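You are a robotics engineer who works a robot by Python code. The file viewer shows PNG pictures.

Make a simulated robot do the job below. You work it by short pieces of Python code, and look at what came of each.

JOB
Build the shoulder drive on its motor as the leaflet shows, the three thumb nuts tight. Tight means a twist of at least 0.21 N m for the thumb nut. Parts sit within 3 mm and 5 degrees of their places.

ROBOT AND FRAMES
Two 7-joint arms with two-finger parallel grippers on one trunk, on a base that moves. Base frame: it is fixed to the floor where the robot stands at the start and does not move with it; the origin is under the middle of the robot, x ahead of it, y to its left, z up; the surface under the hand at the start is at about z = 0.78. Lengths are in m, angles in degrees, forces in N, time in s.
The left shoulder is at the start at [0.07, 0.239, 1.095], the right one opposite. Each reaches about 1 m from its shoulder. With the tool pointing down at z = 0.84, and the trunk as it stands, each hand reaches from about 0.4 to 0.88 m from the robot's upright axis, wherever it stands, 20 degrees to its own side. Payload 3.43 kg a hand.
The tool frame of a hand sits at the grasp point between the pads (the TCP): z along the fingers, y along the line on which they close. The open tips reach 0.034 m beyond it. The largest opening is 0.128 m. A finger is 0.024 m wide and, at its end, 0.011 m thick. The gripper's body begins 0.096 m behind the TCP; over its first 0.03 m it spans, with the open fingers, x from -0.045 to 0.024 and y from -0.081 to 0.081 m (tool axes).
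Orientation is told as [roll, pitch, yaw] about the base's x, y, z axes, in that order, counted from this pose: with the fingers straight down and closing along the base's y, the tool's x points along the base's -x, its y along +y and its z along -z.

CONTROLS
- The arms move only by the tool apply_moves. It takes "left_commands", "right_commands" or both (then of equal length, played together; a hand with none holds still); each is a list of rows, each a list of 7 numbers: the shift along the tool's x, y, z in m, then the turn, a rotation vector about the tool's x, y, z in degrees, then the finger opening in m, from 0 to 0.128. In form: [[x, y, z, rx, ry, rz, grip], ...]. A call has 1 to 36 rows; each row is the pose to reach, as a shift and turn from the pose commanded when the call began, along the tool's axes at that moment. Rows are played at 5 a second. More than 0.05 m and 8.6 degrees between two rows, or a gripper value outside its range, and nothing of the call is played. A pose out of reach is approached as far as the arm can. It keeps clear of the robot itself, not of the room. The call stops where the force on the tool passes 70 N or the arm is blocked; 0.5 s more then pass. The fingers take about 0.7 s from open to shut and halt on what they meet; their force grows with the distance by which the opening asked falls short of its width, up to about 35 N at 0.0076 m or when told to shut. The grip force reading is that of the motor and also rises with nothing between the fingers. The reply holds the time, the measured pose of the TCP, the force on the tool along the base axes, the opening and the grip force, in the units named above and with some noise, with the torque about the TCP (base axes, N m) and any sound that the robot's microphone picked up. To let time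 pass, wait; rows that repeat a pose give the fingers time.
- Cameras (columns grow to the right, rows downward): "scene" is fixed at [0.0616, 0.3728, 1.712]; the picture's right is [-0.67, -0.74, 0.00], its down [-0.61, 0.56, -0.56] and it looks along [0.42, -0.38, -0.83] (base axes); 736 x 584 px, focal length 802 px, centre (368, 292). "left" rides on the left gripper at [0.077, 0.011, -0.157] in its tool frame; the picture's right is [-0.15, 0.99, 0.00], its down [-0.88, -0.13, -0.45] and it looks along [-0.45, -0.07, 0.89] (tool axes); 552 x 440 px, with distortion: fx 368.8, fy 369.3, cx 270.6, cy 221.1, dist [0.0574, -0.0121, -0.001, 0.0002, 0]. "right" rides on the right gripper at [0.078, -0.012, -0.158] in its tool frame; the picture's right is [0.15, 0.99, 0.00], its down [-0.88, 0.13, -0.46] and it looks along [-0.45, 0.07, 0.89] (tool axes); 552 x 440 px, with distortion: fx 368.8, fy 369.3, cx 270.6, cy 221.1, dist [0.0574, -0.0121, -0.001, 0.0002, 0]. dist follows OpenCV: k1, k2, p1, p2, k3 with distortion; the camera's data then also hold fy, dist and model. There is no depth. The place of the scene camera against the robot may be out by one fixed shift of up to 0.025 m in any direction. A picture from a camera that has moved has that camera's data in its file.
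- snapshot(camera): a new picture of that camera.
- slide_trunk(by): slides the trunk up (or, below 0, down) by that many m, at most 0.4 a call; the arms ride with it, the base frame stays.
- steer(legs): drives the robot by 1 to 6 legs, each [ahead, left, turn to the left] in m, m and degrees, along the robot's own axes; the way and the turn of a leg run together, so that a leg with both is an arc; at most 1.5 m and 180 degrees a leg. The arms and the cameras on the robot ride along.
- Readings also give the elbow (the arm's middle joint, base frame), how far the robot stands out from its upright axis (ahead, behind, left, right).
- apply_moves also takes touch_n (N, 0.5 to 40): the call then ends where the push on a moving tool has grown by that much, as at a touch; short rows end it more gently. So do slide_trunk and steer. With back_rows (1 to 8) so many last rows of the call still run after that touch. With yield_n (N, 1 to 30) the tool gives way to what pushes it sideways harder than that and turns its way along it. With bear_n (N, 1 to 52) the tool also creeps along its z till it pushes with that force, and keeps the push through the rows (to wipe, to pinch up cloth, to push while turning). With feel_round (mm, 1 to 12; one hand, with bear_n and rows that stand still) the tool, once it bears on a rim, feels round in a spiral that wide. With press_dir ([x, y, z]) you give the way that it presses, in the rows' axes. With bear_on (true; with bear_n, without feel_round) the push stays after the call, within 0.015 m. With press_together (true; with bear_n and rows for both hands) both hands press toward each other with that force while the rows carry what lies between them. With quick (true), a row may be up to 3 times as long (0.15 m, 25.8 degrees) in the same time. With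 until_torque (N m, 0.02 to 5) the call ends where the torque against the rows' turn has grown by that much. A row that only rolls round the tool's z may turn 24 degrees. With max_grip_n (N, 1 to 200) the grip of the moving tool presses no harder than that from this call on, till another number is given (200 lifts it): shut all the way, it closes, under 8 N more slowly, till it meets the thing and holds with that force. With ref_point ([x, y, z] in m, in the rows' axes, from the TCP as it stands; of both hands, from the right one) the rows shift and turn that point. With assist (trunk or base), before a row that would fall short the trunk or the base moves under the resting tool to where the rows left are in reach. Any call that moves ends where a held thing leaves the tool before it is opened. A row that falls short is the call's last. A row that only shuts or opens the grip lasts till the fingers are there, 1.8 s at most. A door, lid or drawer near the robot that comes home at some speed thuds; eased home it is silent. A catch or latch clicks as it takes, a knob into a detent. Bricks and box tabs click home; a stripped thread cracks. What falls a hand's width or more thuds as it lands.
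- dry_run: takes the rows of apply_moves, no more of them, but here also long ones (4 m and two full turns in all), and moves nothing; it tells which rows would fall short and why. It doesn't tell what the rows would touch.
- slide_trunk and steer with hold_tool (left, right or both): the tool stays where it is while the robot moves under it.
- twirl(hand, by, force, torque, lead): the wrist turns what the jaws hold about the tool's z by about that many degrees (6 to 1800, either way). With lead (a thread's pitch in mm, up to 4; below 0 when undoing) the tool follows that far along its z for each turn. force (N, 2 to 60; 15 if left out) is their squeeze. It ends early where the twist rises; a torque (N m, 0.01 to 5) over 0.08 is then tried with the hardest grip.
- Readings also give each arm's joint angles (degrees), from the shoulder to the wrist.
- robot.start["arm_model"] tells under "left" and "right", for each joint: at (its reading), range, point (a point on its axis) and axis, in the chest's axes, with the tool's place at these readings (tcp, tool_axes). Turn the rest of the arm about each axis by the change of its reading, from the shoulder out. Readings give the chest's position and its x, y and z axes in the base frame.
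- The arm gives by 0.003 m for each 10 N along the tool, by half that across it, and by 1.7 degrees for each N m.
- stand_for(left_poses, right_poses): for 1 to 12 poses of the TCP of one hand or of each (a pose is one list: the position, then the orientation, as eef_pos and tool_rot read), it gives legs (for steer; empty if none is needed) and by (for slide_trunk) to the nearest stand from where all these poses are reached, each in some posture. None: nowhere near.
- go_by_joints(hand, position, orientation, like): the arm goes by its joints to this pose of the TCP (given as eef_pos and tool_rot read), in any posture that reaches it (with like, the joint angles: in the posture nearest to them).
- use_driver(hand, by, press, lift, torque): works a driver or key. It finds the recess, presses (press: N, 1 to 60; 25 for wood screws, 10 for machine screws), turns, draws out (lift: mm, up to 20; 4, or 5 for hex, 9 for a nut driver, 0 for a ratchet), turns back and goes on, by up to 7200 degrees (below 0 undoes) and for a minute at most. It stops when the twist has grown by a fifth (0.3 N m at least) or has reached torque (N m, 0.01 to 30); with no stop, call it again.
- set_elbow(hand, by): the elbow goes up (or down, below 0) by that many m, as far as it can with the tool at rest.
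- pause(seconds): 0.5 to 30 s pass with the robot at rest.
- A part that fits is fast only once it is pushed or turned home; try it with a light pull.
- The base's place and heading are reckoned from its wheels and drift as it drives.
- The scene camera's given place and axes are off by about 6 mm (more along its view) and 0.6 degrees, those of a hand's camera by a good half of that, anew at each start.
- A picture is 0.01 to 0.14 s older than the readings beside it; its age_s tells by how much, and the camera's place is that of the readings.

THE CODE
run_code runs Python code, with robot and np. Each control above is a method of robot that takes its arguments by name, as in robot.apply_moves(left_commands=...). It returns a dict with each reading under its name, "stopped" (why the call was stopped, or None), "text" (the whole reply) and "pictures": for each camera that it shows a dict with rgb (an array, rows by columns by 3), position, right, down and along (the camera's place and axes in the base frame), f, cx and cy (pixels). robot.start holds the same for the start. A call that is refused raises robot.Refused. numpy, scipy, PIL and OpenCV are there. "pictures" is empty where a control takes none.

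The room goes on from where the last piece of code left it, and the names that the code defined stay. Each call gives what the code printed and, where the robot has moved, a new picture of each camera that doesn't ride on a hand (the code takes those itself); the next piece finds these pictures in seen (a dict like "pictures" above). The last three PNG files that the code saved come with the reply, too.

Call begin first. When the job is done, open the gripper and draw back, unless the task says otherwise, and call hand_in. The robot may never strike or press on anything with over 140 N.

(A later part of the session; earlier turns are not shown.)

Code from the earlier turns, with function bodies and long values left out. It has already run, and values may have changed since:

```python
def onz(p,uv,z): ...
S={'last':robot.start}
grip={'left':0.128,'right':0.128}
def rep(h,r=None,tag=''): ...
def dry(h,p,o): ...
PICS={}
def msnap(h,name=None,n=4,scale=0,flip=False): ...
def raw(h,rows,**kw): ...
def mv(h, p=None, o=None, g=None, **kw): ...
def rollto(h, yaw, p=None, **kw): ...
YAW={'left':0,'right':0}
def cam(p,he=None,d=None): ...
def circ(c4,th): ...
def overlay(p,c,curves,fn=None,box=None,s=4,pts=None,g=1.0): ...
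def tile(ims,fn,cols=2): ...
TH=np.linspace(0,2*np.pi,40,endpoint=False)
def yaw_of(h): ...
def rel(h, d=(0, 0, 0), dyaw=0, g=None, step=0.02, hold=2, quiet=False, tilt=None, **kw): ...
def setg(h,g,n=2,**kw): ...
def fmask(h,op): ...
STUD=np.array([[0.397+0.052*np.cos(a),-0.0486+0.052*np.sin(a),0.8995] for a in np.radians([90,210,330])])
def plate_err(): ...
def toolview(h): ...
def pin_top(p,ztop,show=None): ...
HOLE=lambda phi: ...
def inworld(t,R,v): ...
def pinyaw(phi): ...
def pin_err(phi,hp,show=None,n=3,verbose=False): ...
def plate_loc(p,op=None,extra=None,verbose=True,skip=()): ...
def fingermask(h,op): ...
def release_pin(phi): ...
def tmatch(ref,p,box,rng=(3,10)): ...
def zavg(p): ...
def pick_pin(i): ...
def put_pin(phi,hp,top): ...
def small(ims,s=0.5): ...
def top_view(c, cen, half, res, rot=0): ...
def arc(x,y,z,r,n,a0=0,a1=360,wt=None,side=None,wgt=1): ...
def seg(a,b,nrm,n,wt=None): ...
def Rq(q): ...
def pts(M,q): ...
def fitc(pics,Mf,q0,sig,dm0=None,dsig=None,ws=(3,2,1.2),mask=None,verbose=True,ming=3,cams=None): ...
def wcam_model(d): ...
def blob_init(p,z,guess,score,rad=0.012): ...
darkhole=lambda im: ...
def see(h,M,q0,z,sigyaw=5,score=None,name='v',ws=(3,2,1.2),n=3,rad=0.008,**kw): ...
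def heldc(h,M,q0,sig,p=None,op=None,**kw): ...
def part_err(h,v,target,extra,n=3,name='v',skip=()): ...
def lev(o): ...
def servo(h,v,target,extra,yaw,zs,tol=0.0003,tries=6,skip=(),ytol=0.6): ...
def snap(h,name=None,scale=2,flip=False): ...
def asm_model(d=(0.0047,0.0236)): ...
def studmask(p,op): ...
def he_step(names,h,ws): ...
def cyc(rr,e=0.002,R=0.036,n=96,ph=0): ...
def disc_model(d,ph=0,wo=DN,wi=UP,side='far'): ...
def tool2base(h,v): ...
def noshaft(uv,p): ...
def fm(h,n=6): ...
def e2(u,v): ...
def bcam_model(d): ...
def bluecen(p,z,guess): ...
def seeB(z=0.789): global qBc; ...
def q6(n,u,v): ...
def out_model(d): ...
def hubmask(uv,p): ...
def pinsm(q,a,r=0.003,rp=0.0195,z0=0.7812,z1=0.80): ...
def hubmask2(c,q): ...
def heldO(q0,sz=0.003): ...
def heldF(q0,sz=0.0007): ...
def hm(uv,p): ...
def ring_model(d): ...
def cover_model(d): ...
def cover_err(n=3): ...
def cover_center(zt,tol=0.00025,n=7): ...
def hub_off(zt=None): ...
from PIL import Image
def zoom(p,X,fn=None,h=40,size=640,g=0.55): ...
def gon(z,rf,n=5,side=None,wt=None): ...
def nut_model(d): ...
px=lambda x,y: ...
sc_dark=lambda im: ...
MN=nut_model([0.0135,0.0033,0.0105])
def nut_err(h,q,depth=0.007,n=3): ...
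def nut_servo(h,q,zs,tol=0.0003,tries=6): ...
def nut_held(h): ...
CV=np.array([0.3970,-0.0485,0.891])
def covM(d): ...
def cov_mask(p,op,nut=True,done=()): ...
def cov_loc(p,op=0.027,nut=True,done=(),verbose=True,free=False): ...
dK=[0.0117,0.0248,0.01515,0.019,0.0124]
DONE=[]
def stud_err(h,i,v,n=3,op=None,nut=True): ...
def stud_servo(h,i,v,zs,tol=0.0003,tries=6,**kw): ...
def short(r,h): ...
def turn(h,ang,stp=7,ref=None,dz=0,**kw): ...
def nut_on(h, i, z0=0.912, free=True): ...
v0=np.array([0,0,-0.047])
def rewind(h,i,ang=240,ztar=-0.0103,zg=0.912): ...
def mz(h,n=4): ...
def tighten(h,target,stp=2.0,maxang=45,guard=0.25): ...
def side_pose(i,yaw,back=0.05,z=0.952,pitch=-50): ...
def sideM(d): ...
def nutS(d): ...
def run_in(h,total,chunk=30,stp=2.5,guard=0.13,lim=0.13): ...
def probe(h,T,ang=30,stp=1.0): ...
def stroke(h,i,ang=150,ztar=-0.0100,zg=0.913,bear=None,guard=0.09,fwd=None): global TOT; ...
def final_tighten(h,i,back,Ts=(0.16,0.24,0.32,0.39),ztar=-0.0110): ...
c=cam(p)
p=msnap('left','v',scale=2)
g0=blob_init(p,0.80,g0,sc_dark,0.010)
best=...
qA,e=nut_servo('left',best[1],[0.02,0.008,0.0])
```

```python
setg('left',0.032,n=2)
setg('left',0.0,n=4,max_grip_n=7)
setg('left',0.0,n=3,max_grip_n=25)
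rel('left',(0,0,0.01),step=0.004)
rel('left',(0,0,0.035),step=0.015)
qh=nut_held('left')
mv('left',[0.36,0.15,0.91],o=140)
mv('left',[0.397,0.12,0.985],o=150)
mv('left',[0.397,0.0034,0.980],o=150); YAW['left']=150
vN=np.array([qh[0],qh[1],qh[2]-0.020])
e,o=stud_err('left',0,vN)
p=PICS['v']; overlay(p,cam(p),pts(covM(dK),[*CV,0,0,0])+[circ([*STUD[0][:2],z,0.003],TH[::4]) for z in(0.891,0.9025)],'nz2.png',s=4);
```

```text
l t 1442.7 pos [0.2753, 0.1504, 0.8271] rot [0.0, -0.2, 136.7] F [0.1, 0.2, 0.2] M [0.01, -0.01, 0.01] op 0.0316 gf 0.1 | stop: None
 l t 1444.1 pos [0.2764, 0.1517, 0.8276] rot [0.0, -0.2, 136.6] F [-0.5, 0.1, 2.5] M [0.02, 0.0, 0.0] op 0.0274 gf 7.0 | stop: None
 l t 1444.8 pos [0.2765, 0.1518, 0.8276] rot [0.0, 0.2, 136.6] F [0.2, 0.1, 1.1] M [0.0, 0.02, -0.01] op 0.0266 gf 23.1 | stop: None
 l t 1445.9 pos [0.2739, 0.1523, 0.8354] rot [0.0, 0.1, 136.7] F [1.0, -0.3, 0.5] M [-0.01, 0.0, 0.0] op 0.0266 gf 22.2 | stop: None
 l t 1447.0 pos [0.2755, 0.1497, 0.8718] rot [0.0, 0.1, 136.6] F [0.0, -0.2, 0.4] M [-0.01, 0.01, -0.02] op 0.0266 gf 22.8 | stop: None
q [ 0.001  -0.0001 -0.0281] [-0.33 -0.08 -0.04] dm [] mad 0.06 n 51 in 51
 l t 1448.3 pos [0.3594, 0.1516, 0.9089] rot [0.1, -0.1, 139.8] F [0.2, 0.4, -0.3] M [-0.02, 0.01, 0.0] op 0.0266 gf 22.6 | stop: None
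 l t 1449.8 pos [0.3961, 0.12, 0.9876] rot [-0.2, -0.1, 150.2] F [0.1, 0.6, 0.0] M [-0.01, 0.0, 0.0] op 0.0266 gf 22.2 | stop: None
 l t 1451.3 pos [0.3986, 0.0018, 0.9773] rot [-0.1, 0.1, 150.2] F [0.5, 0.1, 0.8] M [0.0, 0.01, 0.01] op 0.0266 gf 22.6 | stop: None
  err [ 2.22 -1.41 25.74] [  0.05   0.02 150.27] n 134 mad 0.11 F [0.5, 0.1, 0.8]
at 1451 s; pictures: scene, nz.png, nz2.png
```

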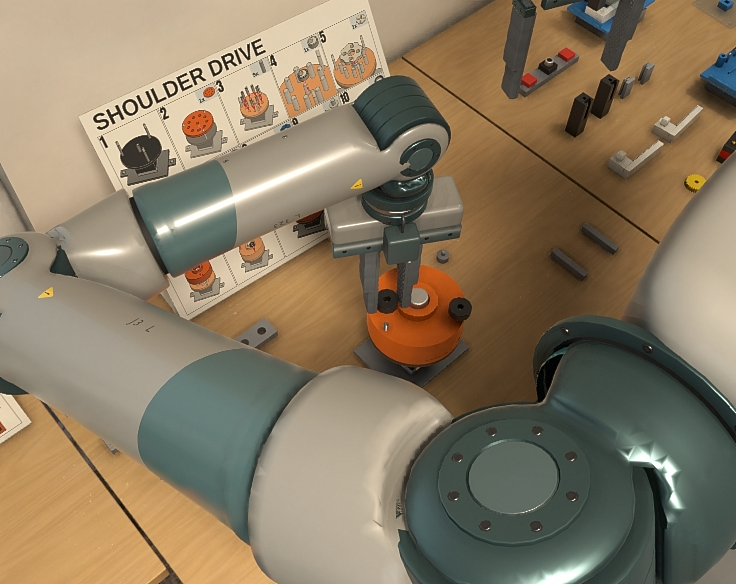

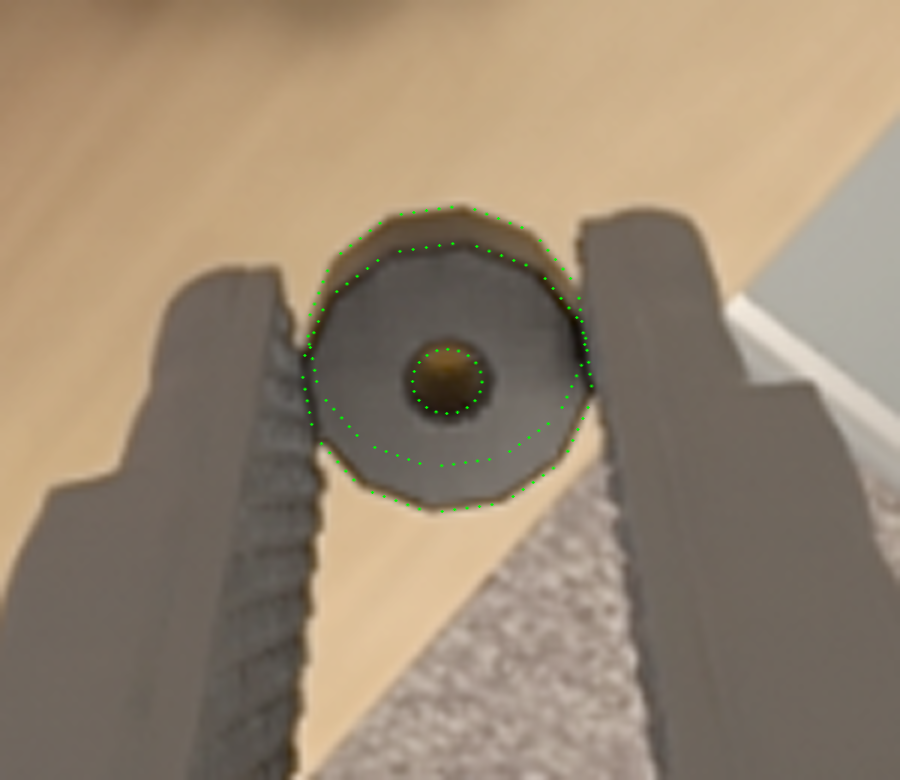

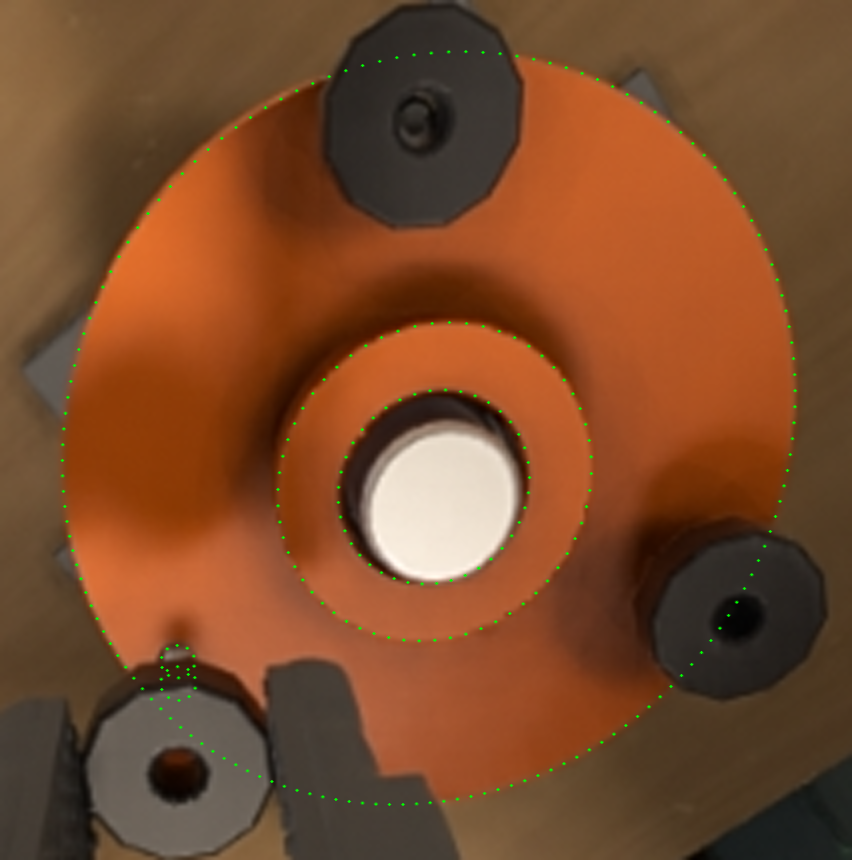

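```python
vN=np.array([0.0007,-0.0001,-0.0474])
e=stud_servo('left',0,vN,[0.010,0.003])
if np.hypot(e[0],e[1])<0.0006:
    r=rel('left',(0,0,-0.014),step=0.0006,touch_n=3,hold=0)
    e,o=stud_err('left',0,vN); fm('left',2)
print(S['last']['left_joint angles'])
```

```text
err [ 2.51 -1.54 26.43] [  0.06   0.02 150.27] n 133 mad 0.13 F [0.5, 0.1, 0.8]
  err [ 0.26 -0.01  9.71] [ -0.01   0.06 150.24] n 139 mad 0.12 F [0.4, 0.5, -0.3]
  err [-0.29  0.56  4.16] [ -0.03   0.03 150.14] n 137 mad 0.09 F [0.1, -0.7, -0.4]
  err [-0.29  0.33  2.29] [ -0.09   0.06 150.17] n 140 mad 0.09 F [-0.2, 0.0, -0.2]
  err [0.03 0.02 3.39] [ -0.05   0.04 150.18] n 142 mad 0.10 F [0.4, -0.6, 0.6]
 l t 1457.7 pos [0.3963, 0.0047, 0.9501] rot [-0.1, 0.1, 150.2] F [0.5, 0.2, -0.6] M [-0.02, 0.05, -0.01] op 0.0266 gf 22.5 | stop: stopped in row 14 (left hand): the force on the tool changed by as much as was asked; the commanded pose now lies on the row's line, as far along as the tool got
  err [ 0.21  0.62 -1.58] [  0.01  -0.06 150.26] n 134 mad 0.10 F [0.5, 0.2, -0.6]
F [ 0.45 -0.12 -0.12] M [ 0.     0.015 -0.015]
[66.3, 17.6, -91.5, 123.9, -113.9, 95.4, 75.6]
at 1459 s; pictures: scene
```

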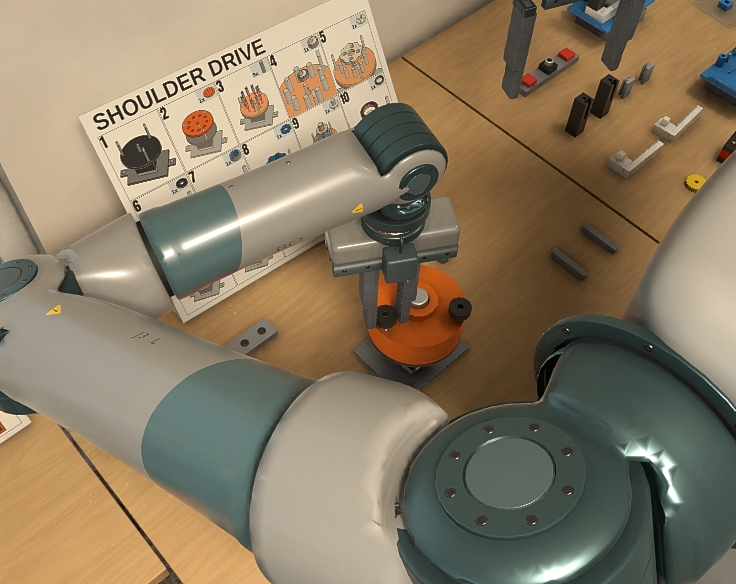

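```python
rel('left',(-0.0002,-0.0005,0),quiet=True)
e,o=stud_err('left',0,vN)
r=rel('left',(0,0,-0.009),step=0.0006,touch_n=4,hold=0)
e,o=stud_err('left',0,vN); fm('left',2);
```

```text
err [ 0.01 -0.47 -1.07] [ -0.17   0.   150.15] n 131 mad 0.10 F [0.3, -0.6, -0.8]
 l t 1462.4 pos [0.3968, 0.0035, 0.9423] rot [-0.2, 0.0, 150.2] F [-0.6, 0.9, -0.3] M [0.07, 0.03, -0.02] op 0.0266 gf 22.7 | stop: stopped in row 13 (left hand): the force on the tool changed by as much as was asked; the commanded pose now lies on the row's line, as far along as the tool got
  err [-0.35 -0.18 -8.38] [ -0.15  -0.04 150.17] n 126 mad 0.09 F [-0.6, 0.9, -0.3]
F [-1.35  1.2  -0.68] M [ 0.085  0.025 -0.02 ]
at 1463 s; pictures: scene
```

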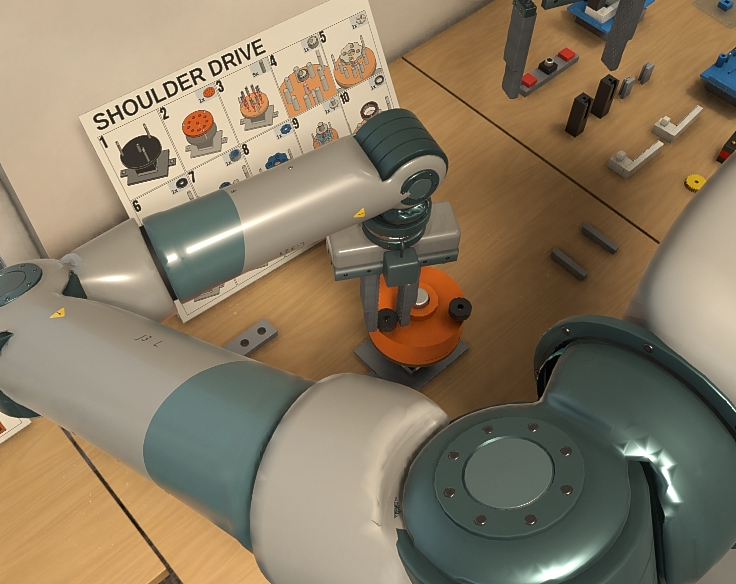

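```python
r=turn('left',150,stp=6,ref=[-0.0006,0.0,0.04],bear_n=3,until_torque=0.1)
e,o=stud_err('left',0,vN); fm('left',2);
TOT=150
setg('left',0.037,n=3)
e,o=stud_err('left',0,v0); q=nut_on('left',0,0.9135)
if not r['stopped']:
    st=stroke('left',0,ang=150,bear=2.5,zg=0.9135,ztar=-0.0095)
    if not st: st=stroke('left',0,ang=150,zg=0.913,ztar=-0.0095)
```

```text
l t 1469.0 pos [0.3967, 0.0035, 0.9419] rot [0.0, -0.6, 0.2] F [2.4, 1.6, 1.9] M [0.0, -0.06, 0.01] op 0.0266 gf 22.8 | stop: None
    left joints allow a turn about the tool's z of: [110.0, -260.0]
    turned 150.0, yaw now 0.2
  err [-0.23 -0.33 -8.32] [-0.06 -0.6   0.14] n 78 mad 0.07 F [2.4, 1.6, 1.9]
F [2.66 1.84 2.04] M [-0.02  -0.035 -0.01 ]
 l t 1471.0 pos [0.3947, 0.0033, 0.9413] rot [-0.1, 0.1, 0.1] F [0.3, 0.0, -1.5] M [-0.04, -0.05, -0.01] op 0.0372 gf 0.1 | stop: None
  err [-2.25 -0.64 -9.93] [-0.13  0.24  0.19] n 79 mad 0.08 F [0.3, 0.0, -1.5]
  nut top z 0.9132 phase 2.0 (51 of 68)
  err [ -2.25  -0.65 -10.01] [-0.18  0.23  0.19] n 79 mad 0.08 F [0.3, 0.0, -1.5]
  err [ 0.91 -0.18 -9.51] [  0.09   0.03 150.22] n 124 mad 0.09 F [-0.9, 0.2, 0.6]
  err [ 0.78 -0.23 -9.7 ] [  0.05   0.07 150.05] n 125 mad 0.10 F [1.0, -0.5, 0.2]
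  err [ 0.39  0.15 -9.45] [  0.08   0.02 149.95] n 138 mad 0.12 F [0.6, 0.6, -0.1]
  nut top z 0.9140 phase 0.3 (43 of 59)
 l t 1484.5 pos [0.3968, 0.0036, 0.9403] rot [-0.1, -0.5, 0.2] F [4.5, -1.7, 2.1] M [0.15, -0.19, -0.02] op 0.0266 gf 23.5 | stop: None
    left joints allow a turn about the tool's z of: [110.0, -260.0]
    turned 149.8, yaw now 0.2
TOTAL 300
  err [-0.25 -0.11 -8.98] [ 0.   -0.53  0.09] n 76 mad 0.07 F [-0.1, -0.4, -0.5]
  err [  0.24   0.34 -10.39] [ -0.16  -0.13 150.12] n 120 mad 0.10 F [0.4, -0.1, -0.2]
  err [ -0.32  -0.77 -10.17] [ -0.2   -0.15 150.09] n 130 mad 0.09 F [-0.2, 0.9, -0.3]
  err [-0.01  0.49 -8.97] [ -0.15  -0.11 150.01] n 123 mad 0.09 F [0.0, -0.3, -0.8]
  nut top z 0.9137 phase 1.9 (47 of 57)
 l t 1498.8 pos [0.3969, 0.0033, 0.9411] rot [-0.2, -0.3, 0.6] F [3.4, -2.8, -0.6] M [-0.18, -0.14, 0.04] op 0.0265 gf 20.8 | stop: None
    left joints allow a turn about the tool's z of: [110.0, -260.0]
    turned 149.3, yaw now 0.6
TOTAL 449
at 1501 s; pictures: scene
```

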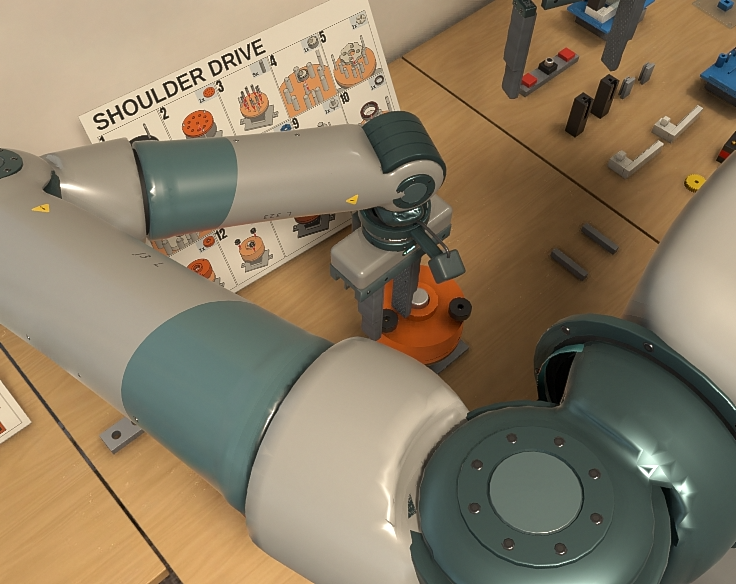

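```python
for k in range(8):
    st=stroke('left',0,ang=150,zg=0.9133-0.0004*k,ztar=-0.0098)
    if st: break
```

```text
err [-1.05 -0.25 -9.23] [-0.35 -0.3   0.44] n 80 mad 0.08 F [-0.6, -0.6, 0.1]
  err [ 0.99  0.07 -9.66] [ -0.14   0.25 150.39] n 122 mad 0.10 F [0.0, -0.2, 0.6]
  err [ -0.18   0.12 -10.5 ] [ -0.11   0.32 150.26] n 129 mad 0.10 F [-1.1, -0.5, 0.7]
  nut top z 0.9133 phase 1.8 (44 of 53)
 l t 1513.2 pos [0.3963, 0.0044, 0.9399] rot [-0.2, -0.2, 0.3] F [2.8, -3.6, 0.7] M [0.01, -0.03, 0.0] op 0.0268 gf 22.6 | stop: None
    left joints allow a turn about the tool's z of: [110.0, -260.0]
    turned 150.0, yaw now 0.3
TOTAL 599
  err [ -0.72   0.13 -10.35] [-0.25 -0.27  0.09] n 82 mad 0.08 F [-1.2, 0.4, 0.1]
  err [ -0.23   0.93 -10.46] [ -0.07  -0.   150.2 ] n 122 mad 0.10 F [-0.3, -1.1, -0.6]
  err [  0.28  -0.61 -10.38] [ -0.02  -0.22 150.12] n 126 mad 0.09 F [0.1, 0.4, 0.5]
  err [ -0.23  -0.17 -10.16] [ -0.    -0.17 150.15] n 127 mad 0.10 F [0.2, 0.9, 0.4]
  nut top z 0.9129 phase 1.5 (45 of 57)
 l t 1528.1 pos [0.3966, 0.0042, 0.9407] rot [-0.3, -0.4, -0.1] F [3.5, -2.8, 0.3] M [-0.17, -0.13, 0.06] op 0.0266 gf 22.8 | stop: None
    left joints allow a turn about the tool's z of: [110.0, -260.0]
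    turned 150.1, yaw now -0.1
TOTAL 749
  err [-1.13 -0.18 -9.77] [-0.31 -0.37 -0.24] n 79 mad 0.08 F [0.2, 1.0, 0.4]
  err [  1.52   0.01 -10.15] [ -0.12  -0.17 150.39] n 120 mad 0.09 F [-0.4, 0.2, -0.4]
  err [-0.4  -0.39 -9.59] [ -0.24  -0.11 150.25] n 121 mad 0.09 F [-0.2, 0.0, 0.4]
  err [-0.25  0.73 -9.39] [ -0.19  -0.2  150.23] n 131 mad 0.10 F [1.3, -0.1, -0.2]
  err [  0.12   0.51 -10.2 ] [ -0.19  -0.12 150.25] n 122 mad 0.09 F [0.1, 0.3, 0.4]
  nut top z 0.9124 phase 1.6 (43 of 56)
 l t 1543.5 pos [0.3963, 0.0027, 0.9391] rot [-0.2, -0.2, 0.1] F [3.4, -3.8, 0.3] M [-0.16, -0.17, 0.01] op 0.0267 gf 23.7 | stop: None
    left joints allow a turn about the tool's z of: [110.0, -260.0]
    turned 150.1, yaw now 0.1
TOTAL 899
  err [-0.38  0.11 -9.79] [-0.31 -0.26 -0.11] n 81 mad 0.08 F [0.0, -0.5, 0.6]
  err [  0.3   -0.2  -10.07] [  0.26   0.09 150.45] n 119 mad 0.09 F [0.6, 0.3, -1.0]
  nut top z 0.9121 phase 1.2 (42 of 52)
 l t 1556.3 pos [0.396, 0.0023, 0.9409] rot [-0.1, -0.1, 0.2] F [3.1, -4.3, 1.3] M [-0.03, -0.04, 0.06] op 0.0269 gf 20.3 | stop: None
    left joints allow a turn about the tool's z of: [110.0, -260.0]
    turned 150.3, yaw now 0.2
TOTAL 1050
  err [-0.6   0.15 -9.78] [-0.13 -0.11  0.01] n 83 mad 0.09 F [-0.5, 0.0, -0.1]
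  err [ -0.2    0.02 -10.72] [  0.31  -0.2  150.19] n 122 mad 0.10 F [-0.1, 0.4, -0.1]
  err [  0.41  -0.55 -10.41] [ -0.23   0.42 150.13] n 131 mad 0.10 F [0.3, -0.1, 0.4]
  err [-0.32 -0.01 -9.09] [ -0.18   0.31 150.16] n 131 mad 0.09 F [-0.2, -0.3, 0.3]
  nut top z 0.9119 phase 0.7 (48 of 53)
 l t 1570.6 pos [0.3974, 0.0035, 0.9422] rot [-0.2, -0.3, 0.2] F [3.0, -4.7, 0.1] M [-0.02, -0.05, 0.0] op 0.0268 gf 22.2 | stop: None
    left joints allow a turn about the tool's z of: [110.0, -260.0]
    turned 150.0, yaw now 0.2
TOTAL 1200
  err [-0.71  0.11 -8.77] [-0.28 -0.49  0.11] n 78 mad 0.09 F [0.2, -0.2, -0.3]
  err [ 0.43  1.   -9.26] [ -0.13   0.13 150.02] n 136 mad 0.10 F [0.2, -0.8, -0.3]
  err [  0.76   0.78 -10.08] [ -0.15   0.15 149.89] n 123 mad 0.08 F [-0.3, 0.5, -0.8]
  err [ 0.31 -0.29 -9.85] [ -0.12   0.15 149.83] n 133 mad 0.12 F [-0.2, -0.2, -0.2]
  nut top z 0.9112 phase 1.6 (41 of 51)
 l t 1585.4 pos [0.3973, 0.0029, 0.9407] rot [-0.3, -0.5, 0.1] F [2.9, 1.8, 0.2] M [-0.14, -0.09, 0.05] op 0.0264 gf 22.3 | stop: None
    left joints allow a turn about the tool's z of: [110.0, -260.0]
    turned 149.7, yaw now 0.1
TOTAL 1349
  err [-1.47 -0.59 -9.62] [ 0.09 -0.27  0.1 ] n 79 mad 0.08 F [0.4, 0.0, 0.6]
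  err [  0.82  -0.02 -10.52] [ -0.1    0.21 150.07] n 117 mad 0.08 F [-0.1, -0.4, -0.1]
  err [  0.25   0.2  -10.29] [ -0.17   0.12 150.  ] n 129 mad 0.09 F [0.0, -0.4, 0.0]
  nut top z 0.9112 phase 1.2 (44 of 53)
 l t 1597.5 pos [0.3958, 0.0035, 0.9403] rot [-0.4, 0.1, 81.0] F [2.6, -2.4, 0.3] M [-0.05, -0.06, -0.08] op 0.0268 gf 20.3 | stop: stopped in row 15 (left hand): the torque grew by the amount asked; the commanded pose is now the measured one
    left joints allow a turn about the tool's z of: [190.0, -170.0] | stopped in row 15 (left hand): the torque grew by the amount asked; the commanded pose is now the measured one
    turned 69.0, yaw now 81.0
TOTAL 1418
at 1598 s; pictures: scene
```

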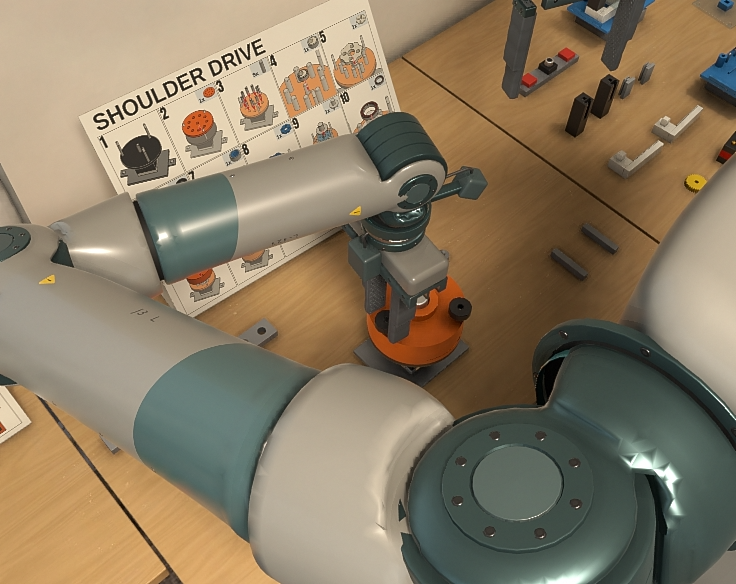

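```python
final_tighten('left',0,90,ztar=-0.0105)
```

```text
err [  0.36  -0.47 -10.27] [  0.42   0.53 171.25] n 87 mad 0.06 F [-0.2, 0.3, -0.5]
  err [ -0.29   0.07 -10.02] [ -0.02  -0.12 171.22] n 79 mad 0.08 F [0.1, 0.0, -0.6]
  nut top z 0.9109 phase 22.4 (41 of 53)
yaw mod 30 21.2
 l t 1602.5 pos [0.3951, 0.0035, 0.9404] rot [0.1, 0.0, 171.2] F [0.9, -2.3, 1.1] M [-0.08, -0.04, -0.01] op 0.0269 gf 34.8 | stop: None
T 0.16: Mz before -0.020, at end -0.12, after -0.045; turned 33.0 op 0.0269 F [-0.9  0.7  0.1] ['stopped in row 35 (left hand']
T 0.24: Mz before -0.030, at end 0.20, after 0.100; turned 35.7 op 0.0267 F [ 1.9 -1.2 -0.1] []
T 0.24: Mz before 0.065, at end 0.26, after 0.110; turned 35.8 op 0.0265 F [ 2.1 -1.5  0.1] []
no stop
tightened by 105 deg
  err [ -0.39  -0.51 -10.06] [-0.36 -0.18 66.58] n 149 mad 0.10 F [2.0, -1.6, 0.4]
  nut top z 0.9093 phase 22.2 (31 of 39)
yaw mod 30 6.6
at 1636 s; pictures: scene
```

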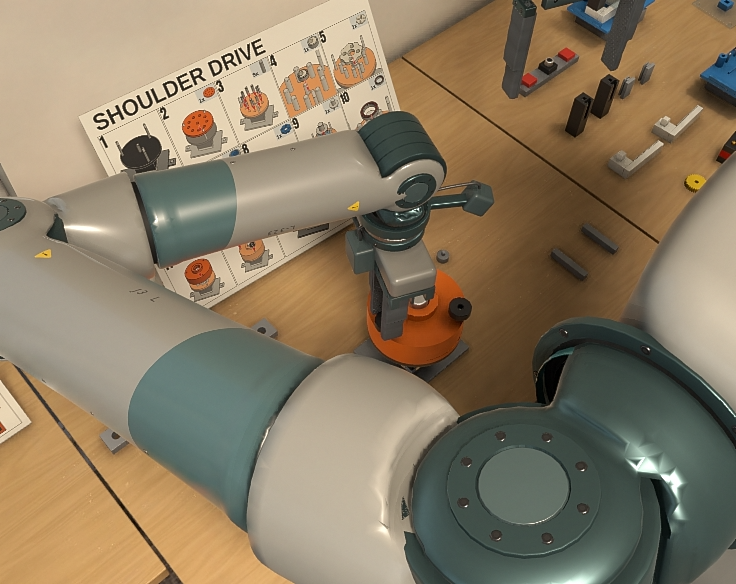

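```python
im1=overlay(PICS['v'],cam(PICS['v']),[circ([*STUD[0][:2],0.911,0.001],TH[::8])],box=(225,140,325,240),s=6,g=0.6)
setg('left',0.037,n=3)
e,o=stud_err('left',0,v0,n=5); q=nut_on('left',0,0.9108); print('yaw mod 30 %.1f'%(o[2]%30))
im2=overlay(PICS['v'],cam(PICS['v']),pts(MN,q),box=(225,140,325,240),s=6,g=0.6)
tile([im1,im2],'nz.png')
```

```text
l t 1637.1 pos [0.3947, 0.0038, 0.9412] rot [0.0, -0.1, 66.6] F [0.3, -0.1, 0.3] M [0.01, 0.01, 0.03] op 0.0377 gf 0.1 | stop: None
  err [-0.88  0.02 -9.88] [-0.25 -0.18 66.58] n 150 mad 0.09 F [0.3, -0.1, 0.3]
  nut top z 0.9092 phase 20.0 (45 of 61)
yaw mod 30 6.6
at 1637 s; pictures: scene, nz.png
```

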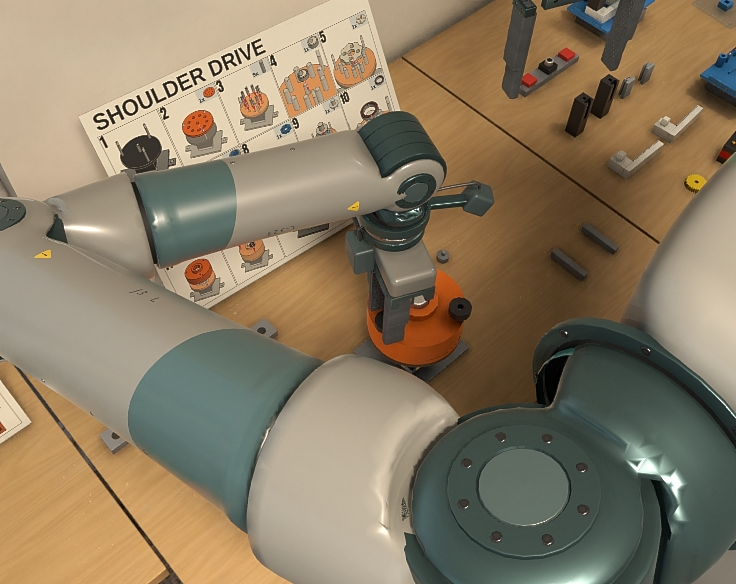

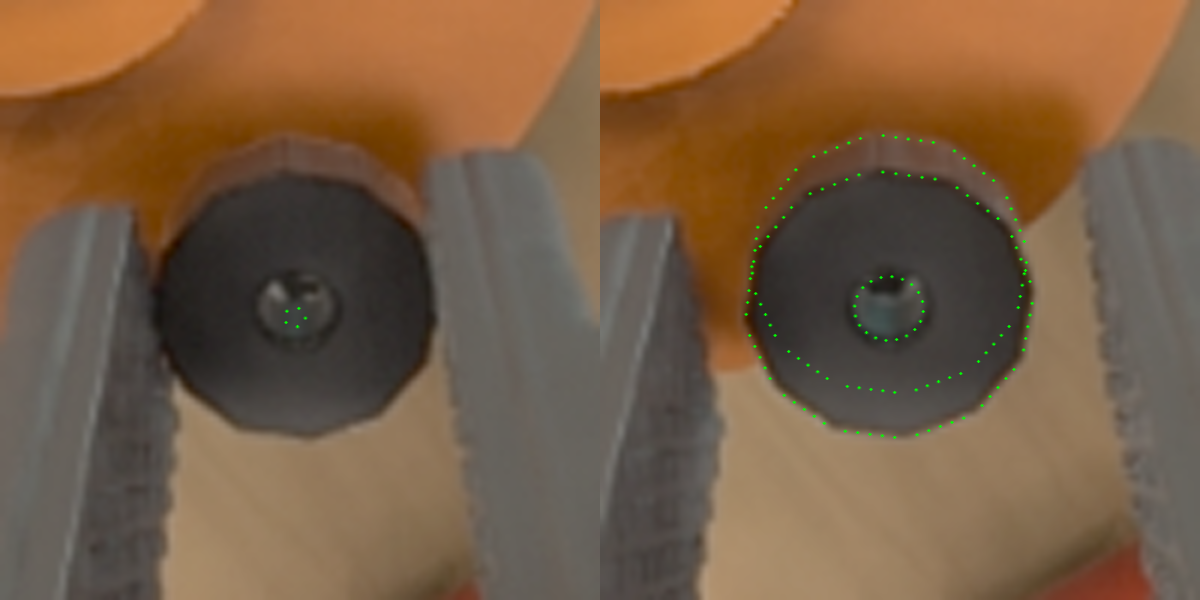

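```python
back=110-YAW['left']; print(back)
r=turn('left',-back,stp=8); raw('left',[[0,0,0,0,0,0,grip['left']]]*2); YAW['left']=yaw_of('left')
e=stud_servo('left',0,v0,[-0.0155],tol=0.0004,tries=4)
q=nut_on('left',0,0.910); print('yaw mod 30 %.1f'%(YAW['left']%30))
setg('left',0.0,n=5,max_grip_n=200)
for T in (0.28,0.33,0.37):
    d,st=probe('left',T,ang=25)
    if not st: break
e,o=stud_err('left',0,v0); q=nut_on('left',0,0.910); print('yaw mod 30 %.1f'%(o[2]%30))
```

```text
43.099999999999994
 l t 1639.0 pos [0.3955, 0.0042, 0.9409] rot [-0.1, 0.3, 109.5] F [0.3, -0.2, -0.1] M [-0.01, -0.02, 0.02] op 0.0377 gf 0.1 | stop: None
    left joints allow a turn about the tool's z of: [220.0, -150.0]
    turned -42.6, yaw now 109.5
  err [-0.72 -0.58 -9.76] [ -0.08  -0.01 109.45] n 139 mad 0.13 F [1.2, -0.9, 0.9]
  err [  0.33   0.1  -15.46] [ -0.06   0.   109.43] n 146 mad 0.10 F [-0.4, -0.5, 0.4]
  nut top z 0.9100 phase 19.3 (43 of 55)
yaw mod 30 19.3
 l t 1641.6 pos [0.3965, 0.0038, 0.9352] rot [0.0, 0.1, 109.3] F [-1.0, -3.0, 1.3] M [-0.05, -0.02, 0.0] op 0.0266 gf 35.4 | stop: None
T 0.28: Mz before 0.000, at end -0.12, after -0.055; turned 0.9 op 0.0266 F [-1.8  0.5  0.1] ['stopped in row 3 (left hand)']
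T 0.33: Mz before -0.025, at end -0.15, after -0.045; turned 16.7 op 0.0266 F [-1.6  1.6 -0. ] ['stopped in row 19 (left hand']
T 0.37: Mz before -0.030, at end -0.15, after -0.055; turned 13.1 op 0.0266 F [-1.   0.6 -0.1] ['stopped in row 16 (left hand']
  err [ -0.25  -0.21 -15.55] [-0.43 -0.27 78.64] n 145 mad 0.08 F [-1.3, 0.5, -0.3]
  nut top z 0.9098 phase 16.0 (27 of 45)
yaw mod 30 18.6
at 1661 s; pictures: scene
```

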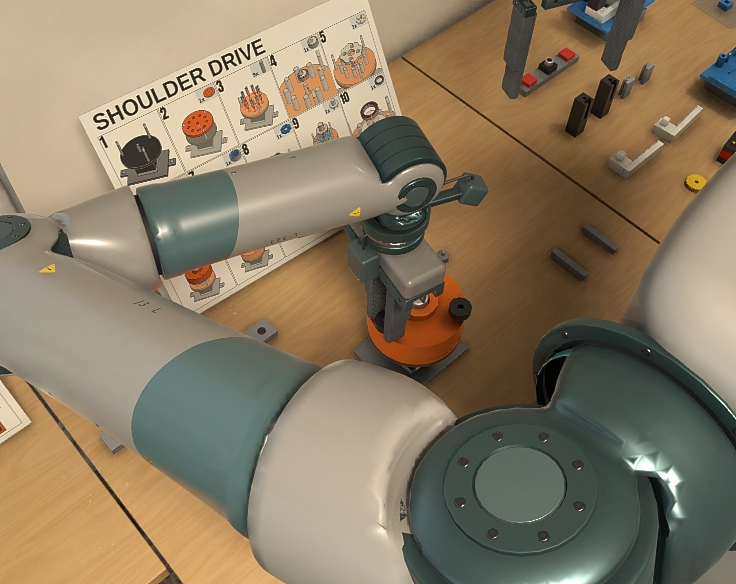

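```python
d,st=probe('left',0.39,ang=14)
setg('left',0.036,n=3)
e,o=stud_err('left',0,v0,n=4); q=nut_on('left',0,0.910); print('yaw mod 30 %.1f'%(o[2]%30)); PH0=q[3]%30
rel('left',(0,0,0.05),step=0.012)
DONE.append(0)
dry('left',[0.442,-0.0746,0.935],-25)
dry('left',[0.352,-0.0746,0.935],200)
```

```text
T 0.39: Mz before -0.030, at end -0.16, after -0.055; turned 6.7 op 0.0266 F [-1.4  1.3  0.2] ['stopped in row 9 (left hand)']
 l t 1666.9 pos [0.397, 0.0029, 0.9351] rot [-0.1, -0.3, 72.1] F [0.0, 0.1, 0.6] M [-0.05, 0.0, 0.03] op 0.0367 gf 0.1 | stop: None
  err [  0.12  -0.53 -15.28] [-0.28 -0.36 72.1 ] n 137 mad 0.08 F [0.0, 0.1, 0.6]
  nut top z 0.9094 phase 13.9 (43 of 54)
yaw mod 30 12.1
 l t 1668.4 pos [0.3944, 0.005, 0.9853] rot [-0.1, -0.4, 72.1] F [1.0, 0.0, 0.0] M [-0.01, 0.01, 0.0] op 0.0367 gf 0.0 | stop: None
every row is in reach
every row is in reach
at 1668 s; pictures: scene
```

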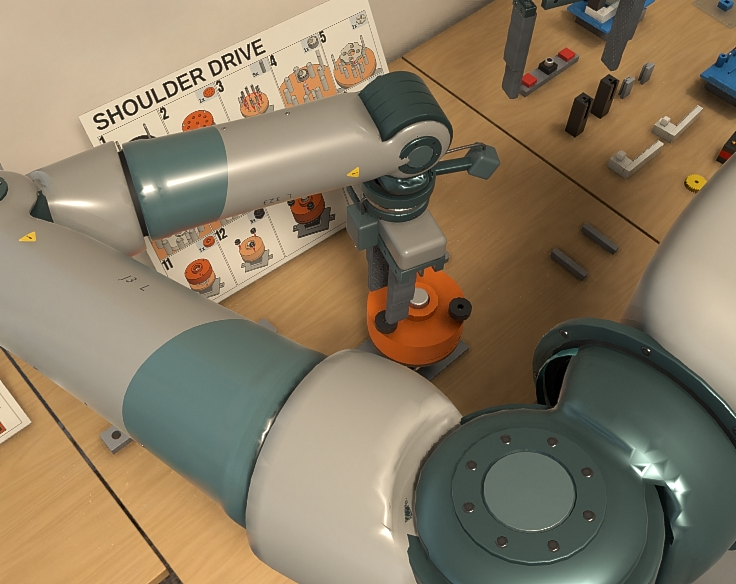

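```python
mv('left',[0.41,0.10,1.02],o=60)
rollto('left',20,[0.448,0.299,1.08],g=0.128)
def retest(h,i,yaw,T=0.32):
    rollto(h,yaw,[STUD[i][0]-0.001,STUD[i][1]+0.0005,0.985],g=0.038)
    stud_servo(h,i,v0,[0.008],tol=0.0006,tries=2)
    q=nut_on(h,i,0.910); dy=(q[3]-YAW[h]+15)%30-15
    rel(h,dyaw=dy,quiet=True)
    stud_servo(h,i,v0,[-0.0150],tol=0.0004,tries=4)
    q=nut_on(h,i,0.910); print('yaw mod 30 %.1f'%(YAW[h]%30))
    setg(h,0.0,n=5,max_grip_n=200)
    d,st=probe(h,T,ang=20)
    return d,st
rollto('right',-25,[0.442,-0.15,1.0],g=0.038)
print(retest('right',2,-25))
```

```text
l t 1669.9 pos [0.4122, 0.0997, 1.021] rot [-0.4, 0.3, 59.7] F [0.3, -0.1, -0.4] M [0.02, 0.01, 0.01] op 0.0367 gf 0.0 | stop: None
 l t 1672.2 pos [0.4474, 0.2987, 1.0782] rot [0.1, 0.1, 20.0] F [0.0, 0.2, -0.7] M [-0.01, -0.01, -0.01] op 0.1275 gf 0.1 | stop: None
 r t 1674.5 pos [0.4412, -0.1492, 0.9997] rot [0.1, 0.0, -25.1] F [-0.1, 0.2, 0.4] M [0.01, 0.0, 0.03] op 0.0378 gf 0.1 | stop: None
 r t 1675.8 pos [0.4423, -0.0738, 0.9845] rot [-0.1, -0.2, -25.0] F [0.6, 0.1, 0.2] M [0.04, 0.05, -0.02] op 0.0378 gf 0.0 | stop: None
  err [ 0.62 -0.05 33.99] [  0.     0.03 -24.98] n 167 mad 0.08 F [0.6, 0.1, 0.2]
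  err [0.28 0.17 8.65] [  0.07   0.04 -24.96] n 139 mad 0.08 F [0.0, 0.2, 0.2]
  nut top z 0.9099 phase 24.8 (61 of 73)
  err [-0.58  0.28  8.8 ] [ -0.27   0.09 -35.04] n 140 mad 0.09 F [-0.1, -0.1, 0.4]
  err [  0.53   0.09 -15.07] [ -0.25   0.1  -34.91] n 136 mad 0.10 F [0.7, -0.6, -0.2]
  err [  0.11  -0.48 -14.97] [ -0.2    0.08 -34.97] n 132 mad 0.08 F [0.0, -0.3, 0.4]
  err [  0.22  -0.53 -14.88] [ -0.2    0.04 -34.98] n 132 mad 0.09 F [0.1, -0.5, -0.5]
  err [ -0.08   0.37 -14.64] [ -0.26   0.06 -34.86] n 133 mad 0.10 F [-0.1, -0.4, 0.3]
  nut top z 0.9101 phase 24.8 (59 of 74)
yaw mod 30 25.0
 r t 1682.8 pos [0.4404, -0.0747, 0.9368] rot [-0.4, 0.0, -35.0] F [-1.5, -0.8, 1.6] M [-0.01, 0.02, 0.02] op 0.0269 gf 35.0 | stop: None
T 0.32: Mz before 0.000, at end -0.19, after -0.060; turned 0.9 op 0.0269 F [-1.7 -0.2  0. ] ['stopped in row 3 (right hand']
(np.float64(0.9499999999999886), True)
at 1686 s; pictures: scene
```

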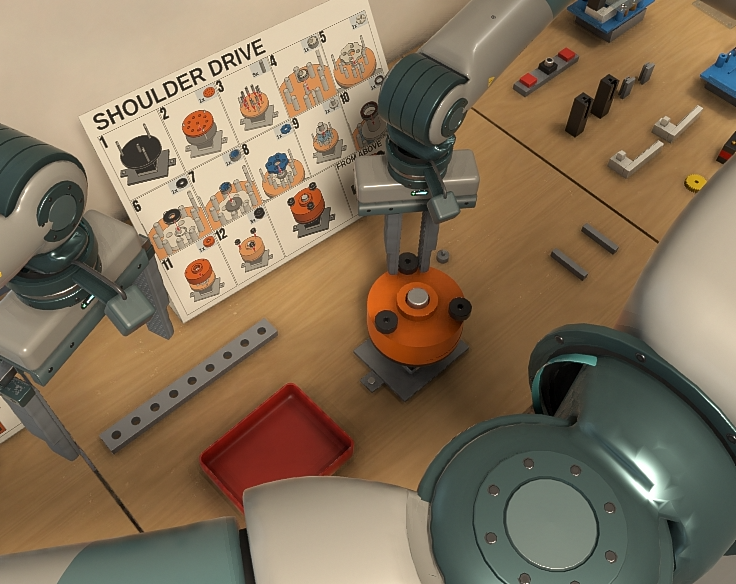

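```python
setg('right',0.037,n=3)
rel('right',(0,0,0.05),step=0.012)
print(retest('right',1,-145))
setg('right',0.037,n=3)
rel('right',(0,0,0.055),step=0.012)
```

```text
r t 1686.9 pos [0.4408, -0.0746, 0.9371] rot [-0.2, 0.0, -35.9] F [-0.6, -0.6, 0.6] M [-0.03, 0.0, -0.02] op 0.0365 gf 0.0 | stop: None
 r t 1688.4 pos [0.4405, -0.0732, 0.9868] rot [-0.2, 0.0, -35.9] F [0.0, -0.1, -0.8] M [0.0, -0.02, -0.02] op 0.0365 gf 0.1 | stop: None
 r t 1691.8 pos [0.3515, -0.0732, 0.9831] rot [-0.2, 0.0, -145.3] F [0.4, 0.8, 0.3] M [0.01, -0.01, -0.02] op 0.038 gf 0.1 | stop: None
  err [-0.52  0.1  32.12] [  -0.13    0.06 -145.24] n 160 mad 0.08 F [0.4, 0.8, 0.3]
  err [-0.51 -0.74  9.21] [  -0.04   -0.02 -145.18] n 145 mad 0.08 F [0.1, -0.3, -0.9]
  err [-0.33  0.17  7.88] [  -0.05    0.01 -145.21] n 149 mad 0.08 F [-0.6, 1.7, 0.1]
  nut top z 0.9112 phase 5.8 (42 of 48)
  err [-0.52 -0.63  7.96] [  -0.1    -0.09 -144.15] n 151 mad 0.09 F [0.4, -0.9, 0.8]
  err [  0.44  -0.21 -14.84] [  -0.08   -0.09 -144.21] n 139 mad 0.09 F [-0.1, -0.4, -0.6]
  err [  0.05   0.59 -15.49] [  -0.1    -0.07 -144.19] n 137 mad 0.09 F [-0.8, 0.1, -0.7]
  err [ -0.02  -0.02 -14.83] [  -0.08   -0.06 -144.16] n 143 mad 0.09 F [-0.3, -0.2, -0.2]
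  nut top z 0.9113 phase 5.9 (41 of 45)
yaw mod 30 5.8
 r t 1698.5 pos [0.3514, -0.0736, 0.9355] rot [-0.3, -0.2, -144.2] F [-2.0, -0.1, 0.8] M [0.02, 0.06, -0.01] op 0.0265 gf 34.6 | stop: None
T 0.32: Mz before 0.010, at end -0.16, after -0.050; turned 0.6 op 0.0265 F [-1.3 -0.4 -0.1] ['stopped in row 3 (right hand']
(np.float64(0.5500000000000114), True)
 r t 1702.6 pos [0.3518, -0.0735, 0.9359] rot [-0.2, -0.1, -144.7] F [-0.7, -0.2, 0.3] M [-0.01, 0.03, 0.03] op 0.0375 gf 0.1 | stop: None
 r t 1704.2 pos [0.3523, -0.0758, 0.9907] rot [-0.2, -0.1, -144.7] F [-0.9, -0.1, 0.5] M [0.01, 0.01, -0.01] op 0.0375 gf 0.1 | stop: None
at 1704 s; pictures: scene
```

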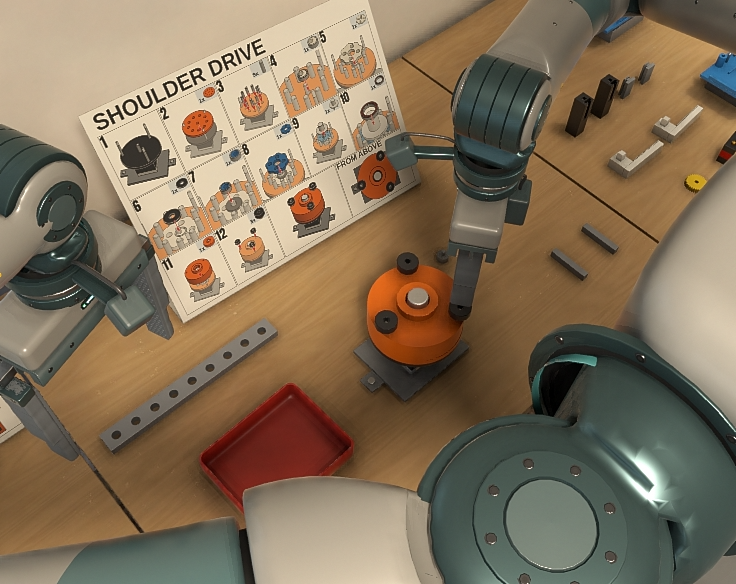

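```python
rollto('right',55,[0.40,-0.13,1.01],g=0.11)
o=[0,-55,55]
mv('right',[0.385,-0.115,0.995],o=o)
mv('right',[0.385,-0.115,0.965],o=o)
p=msnap('right','fin',n=5)
Image.fromarray(p['rgb'][::-1,::-1]).crop((60,200,420,440)).resize((1260,840),Image.BICUBIC).save('fin.png')
mv('right',[0.385,-0.14,1.01],o=o)
mv('right',[0.42,-0.22,1.05],o=[0,0,40]); YAW['right']=40
rollto('right',-20,[0.45,-0.32,1.08],g=0.128)
r=robot.pause(seconds=2); S['last']=r; rep('left'); rep('right')
```

```text
r t 1710.4 pos [0.4003, -0.1292, 1.0103] rot [0.2, -0.1, 55.0] F [-0.2, -0.1, 0.4] M [0.0, 0.0, 0.0] op 0.1093 gf 0.2 | stop: None
 r t 1711.7 pos [0.3976, -0.1249, 1.007] rot [0.1, -16.0, 54.9] F [0.4, -0.2, 0.4] M [-0.02, -0.03, -0.03] op 0.1093 gf 0.0 | stop: None
clock: 1711.7
left_eef_pos: [0.4475, 0.2999, 1.0775]
left_tool_rot: [0.0, 0.2, 20.2]
left_wrist_force: [-0.1, -0.6, -0.7]
left_moment: [0.0, 0.04, 0.0]
left_opening: 0.1275
left_grip_force: 0.0
left_joint angles: [90.8, 62.2, -95.3, 132.2, -92.8, 86.4, -89.9]
left_elbow: [0.2976, 0.6038, 1.3388]
right_eef_pos: [0.3976, -0.1249, 1.007]
right_tool_rot: [0.1, -16.0, 54.9]
right_wrist_force: [0.4, -0.2, 0.4]
right_moment: [-0.02, -0.03, -0.03]
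right_opening: 0.1093
right_grip_force: 0.0
right_joint angles: [82.4, 43.4, -105.0, 144.2, -122.3, 72.4, -129.4]
right_elbow: [0.3965, -0.5103, 1.2859]
right hand out of reach, approached as far as the arm can: row 3 (row 3: joint 4 at its end (1 is at the shoulder); short by 0.003 m and 5.0 degrees)
right joints allow a turn about the tool's z of: [330.0, -70.0]
trunk travel left (down, up): [-0.819, 0.121]
robot x, y, heading: [0.0009, 0.0019, 0.1]
stands out: [0.498, 0.299, 0.674, 0.587]
chest position: [0.005, 0.0007, 1.3393]
chest axes: [[1.0, 0.0, -0.0035], [0.0, 1.0, -0.0006], [0.0035, 0.0006, 1.0]]
Traceback (most recent call last):
  File "code155", line 3, in <module>
    mv('right',[0.385,-0.115,0.995],o=o)
    ~~^^^^^^^^^^^^^^^^^^^^^^^^^^^^^^^^^^
  File "code13", line 4, in mv
    sync(h); kw.setdefault('hold',2); return go(h,p,o,g,**kw)
                                             ~~^^^^^^^^^^^^^^
  File "code17", line 16, in go
    sync(h); print(r['text']); raise Halt('off by %s %s'%(e,a))
                               ^^^^^^^^^^^^^^^^^^^^^^^^^^^^^^^^
Halt: off by [-0.0126  0.0099 -0.012 ] [ 31.8797 -22.4653   0.0369]
at 1712 s; pictures: scene
```

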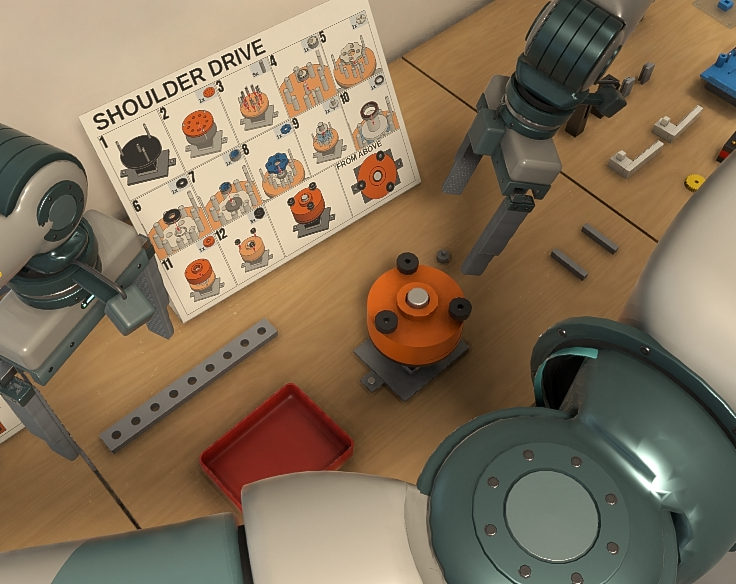

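```python
mv('right',[0.435,-0.115,0.99],o=[0,-10,55],g=0.09)
P,o=side_pose(2,55,back=0.035,z=0.960,pitch=-55)
d=dry('right',[P[0],P[1],0.985],o)
if 'every row' in d['text']:
    mv('right',[P[0],P[1],0.985],o=o)
    mv('right',P,o=o)
    p=msnap('right','fin',n=5)
    Image.fromarray(p['rgb'][::-1,::-1]).crop((10,220,350,440)).resize((1190,770),Image.BICUBIC).save('fin.png')
    mv('right',[P[0]+0.01,P[1],0.99],o=o)
mv('right',[0.46,-0.14,1.0],o=[0,0,45]); YAW['right']=45
rollto('right',-20,[0.46,-0.32,1.08],g=0.128)
r=robot.pause(seconds=2); S['last']=r; rep('left'); rep('right')
```

```text
r t 1712.7 pos [0.4326, -0.1137, 0.9881] rot [-0.1, -9.7, 55.0] F [0.1, -0.7, -0.5] M [0.0, 0.01, 0.03] op 0.0892 gf 0.0 | stop: None
every row is in reach
 r t 1715.0 pos [0.4233, -0.1045, 0.9846] rot [-0.1, -55.4, 55.1] F [-0.5, 0.3, 0.8] M [0.0, 0.01, -0.02] op 0.0892 gf 0.1 | stop: None
 r t 1716.5 pos [0.422, -0.101, 0.9601] rot [0.1, -54.8, 55.0] F [0.0, -0.8, 1.0] M [-0.04, 0.03, 0.01] op 0.0892 gf 0.1 | stop: None
 r t 1717.5 pos [0.4307, -0.1036, 0.9902] rot [0.1, -55.0, 55.0] F [0.0, -0.5, -0.2] M [-0.01, -0.01, 0.01] op 0.0892 gf 0.1 | stop: None
 r t 1719.7 pos [0.4589, -0.1412, 1.0029] rot [0.1, 0.0, 44.9] F [-0.7, 0.3, -0.1] M [-0.04, 0.02, 0.01] op 0.0892 gf 0.1 | stop: None
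 r t 1722.3 pos [0.4616, -0.3189, 1.0773] rot [-0.2, 0.1, -20.1] F [-0.1, 0.1, -0.8] M [-0.01, -0.03, -0.03] op 0.1276 gf 0.1 | stop: None
 l t 1724.3 pos [0.4477, 0.2987, 1.0787] rot [0.1, 0.2, 20.2] F [-0.2, 1.4, 0.7] M [0.0, 0.02, -0.01] op 0.1275 gf 0.1 | stop: None
 r t 1724.3 pos [0.4616, -0.3189, 1.0773] rot [-0.3, 0.1, -19.9] F [0.3, -0.1, 0.1] M [0.01, 0.0, -0.04] op 0.1276 gf 0.1 | stop: None
at 1724 s; pictures: scene, fin.png
```

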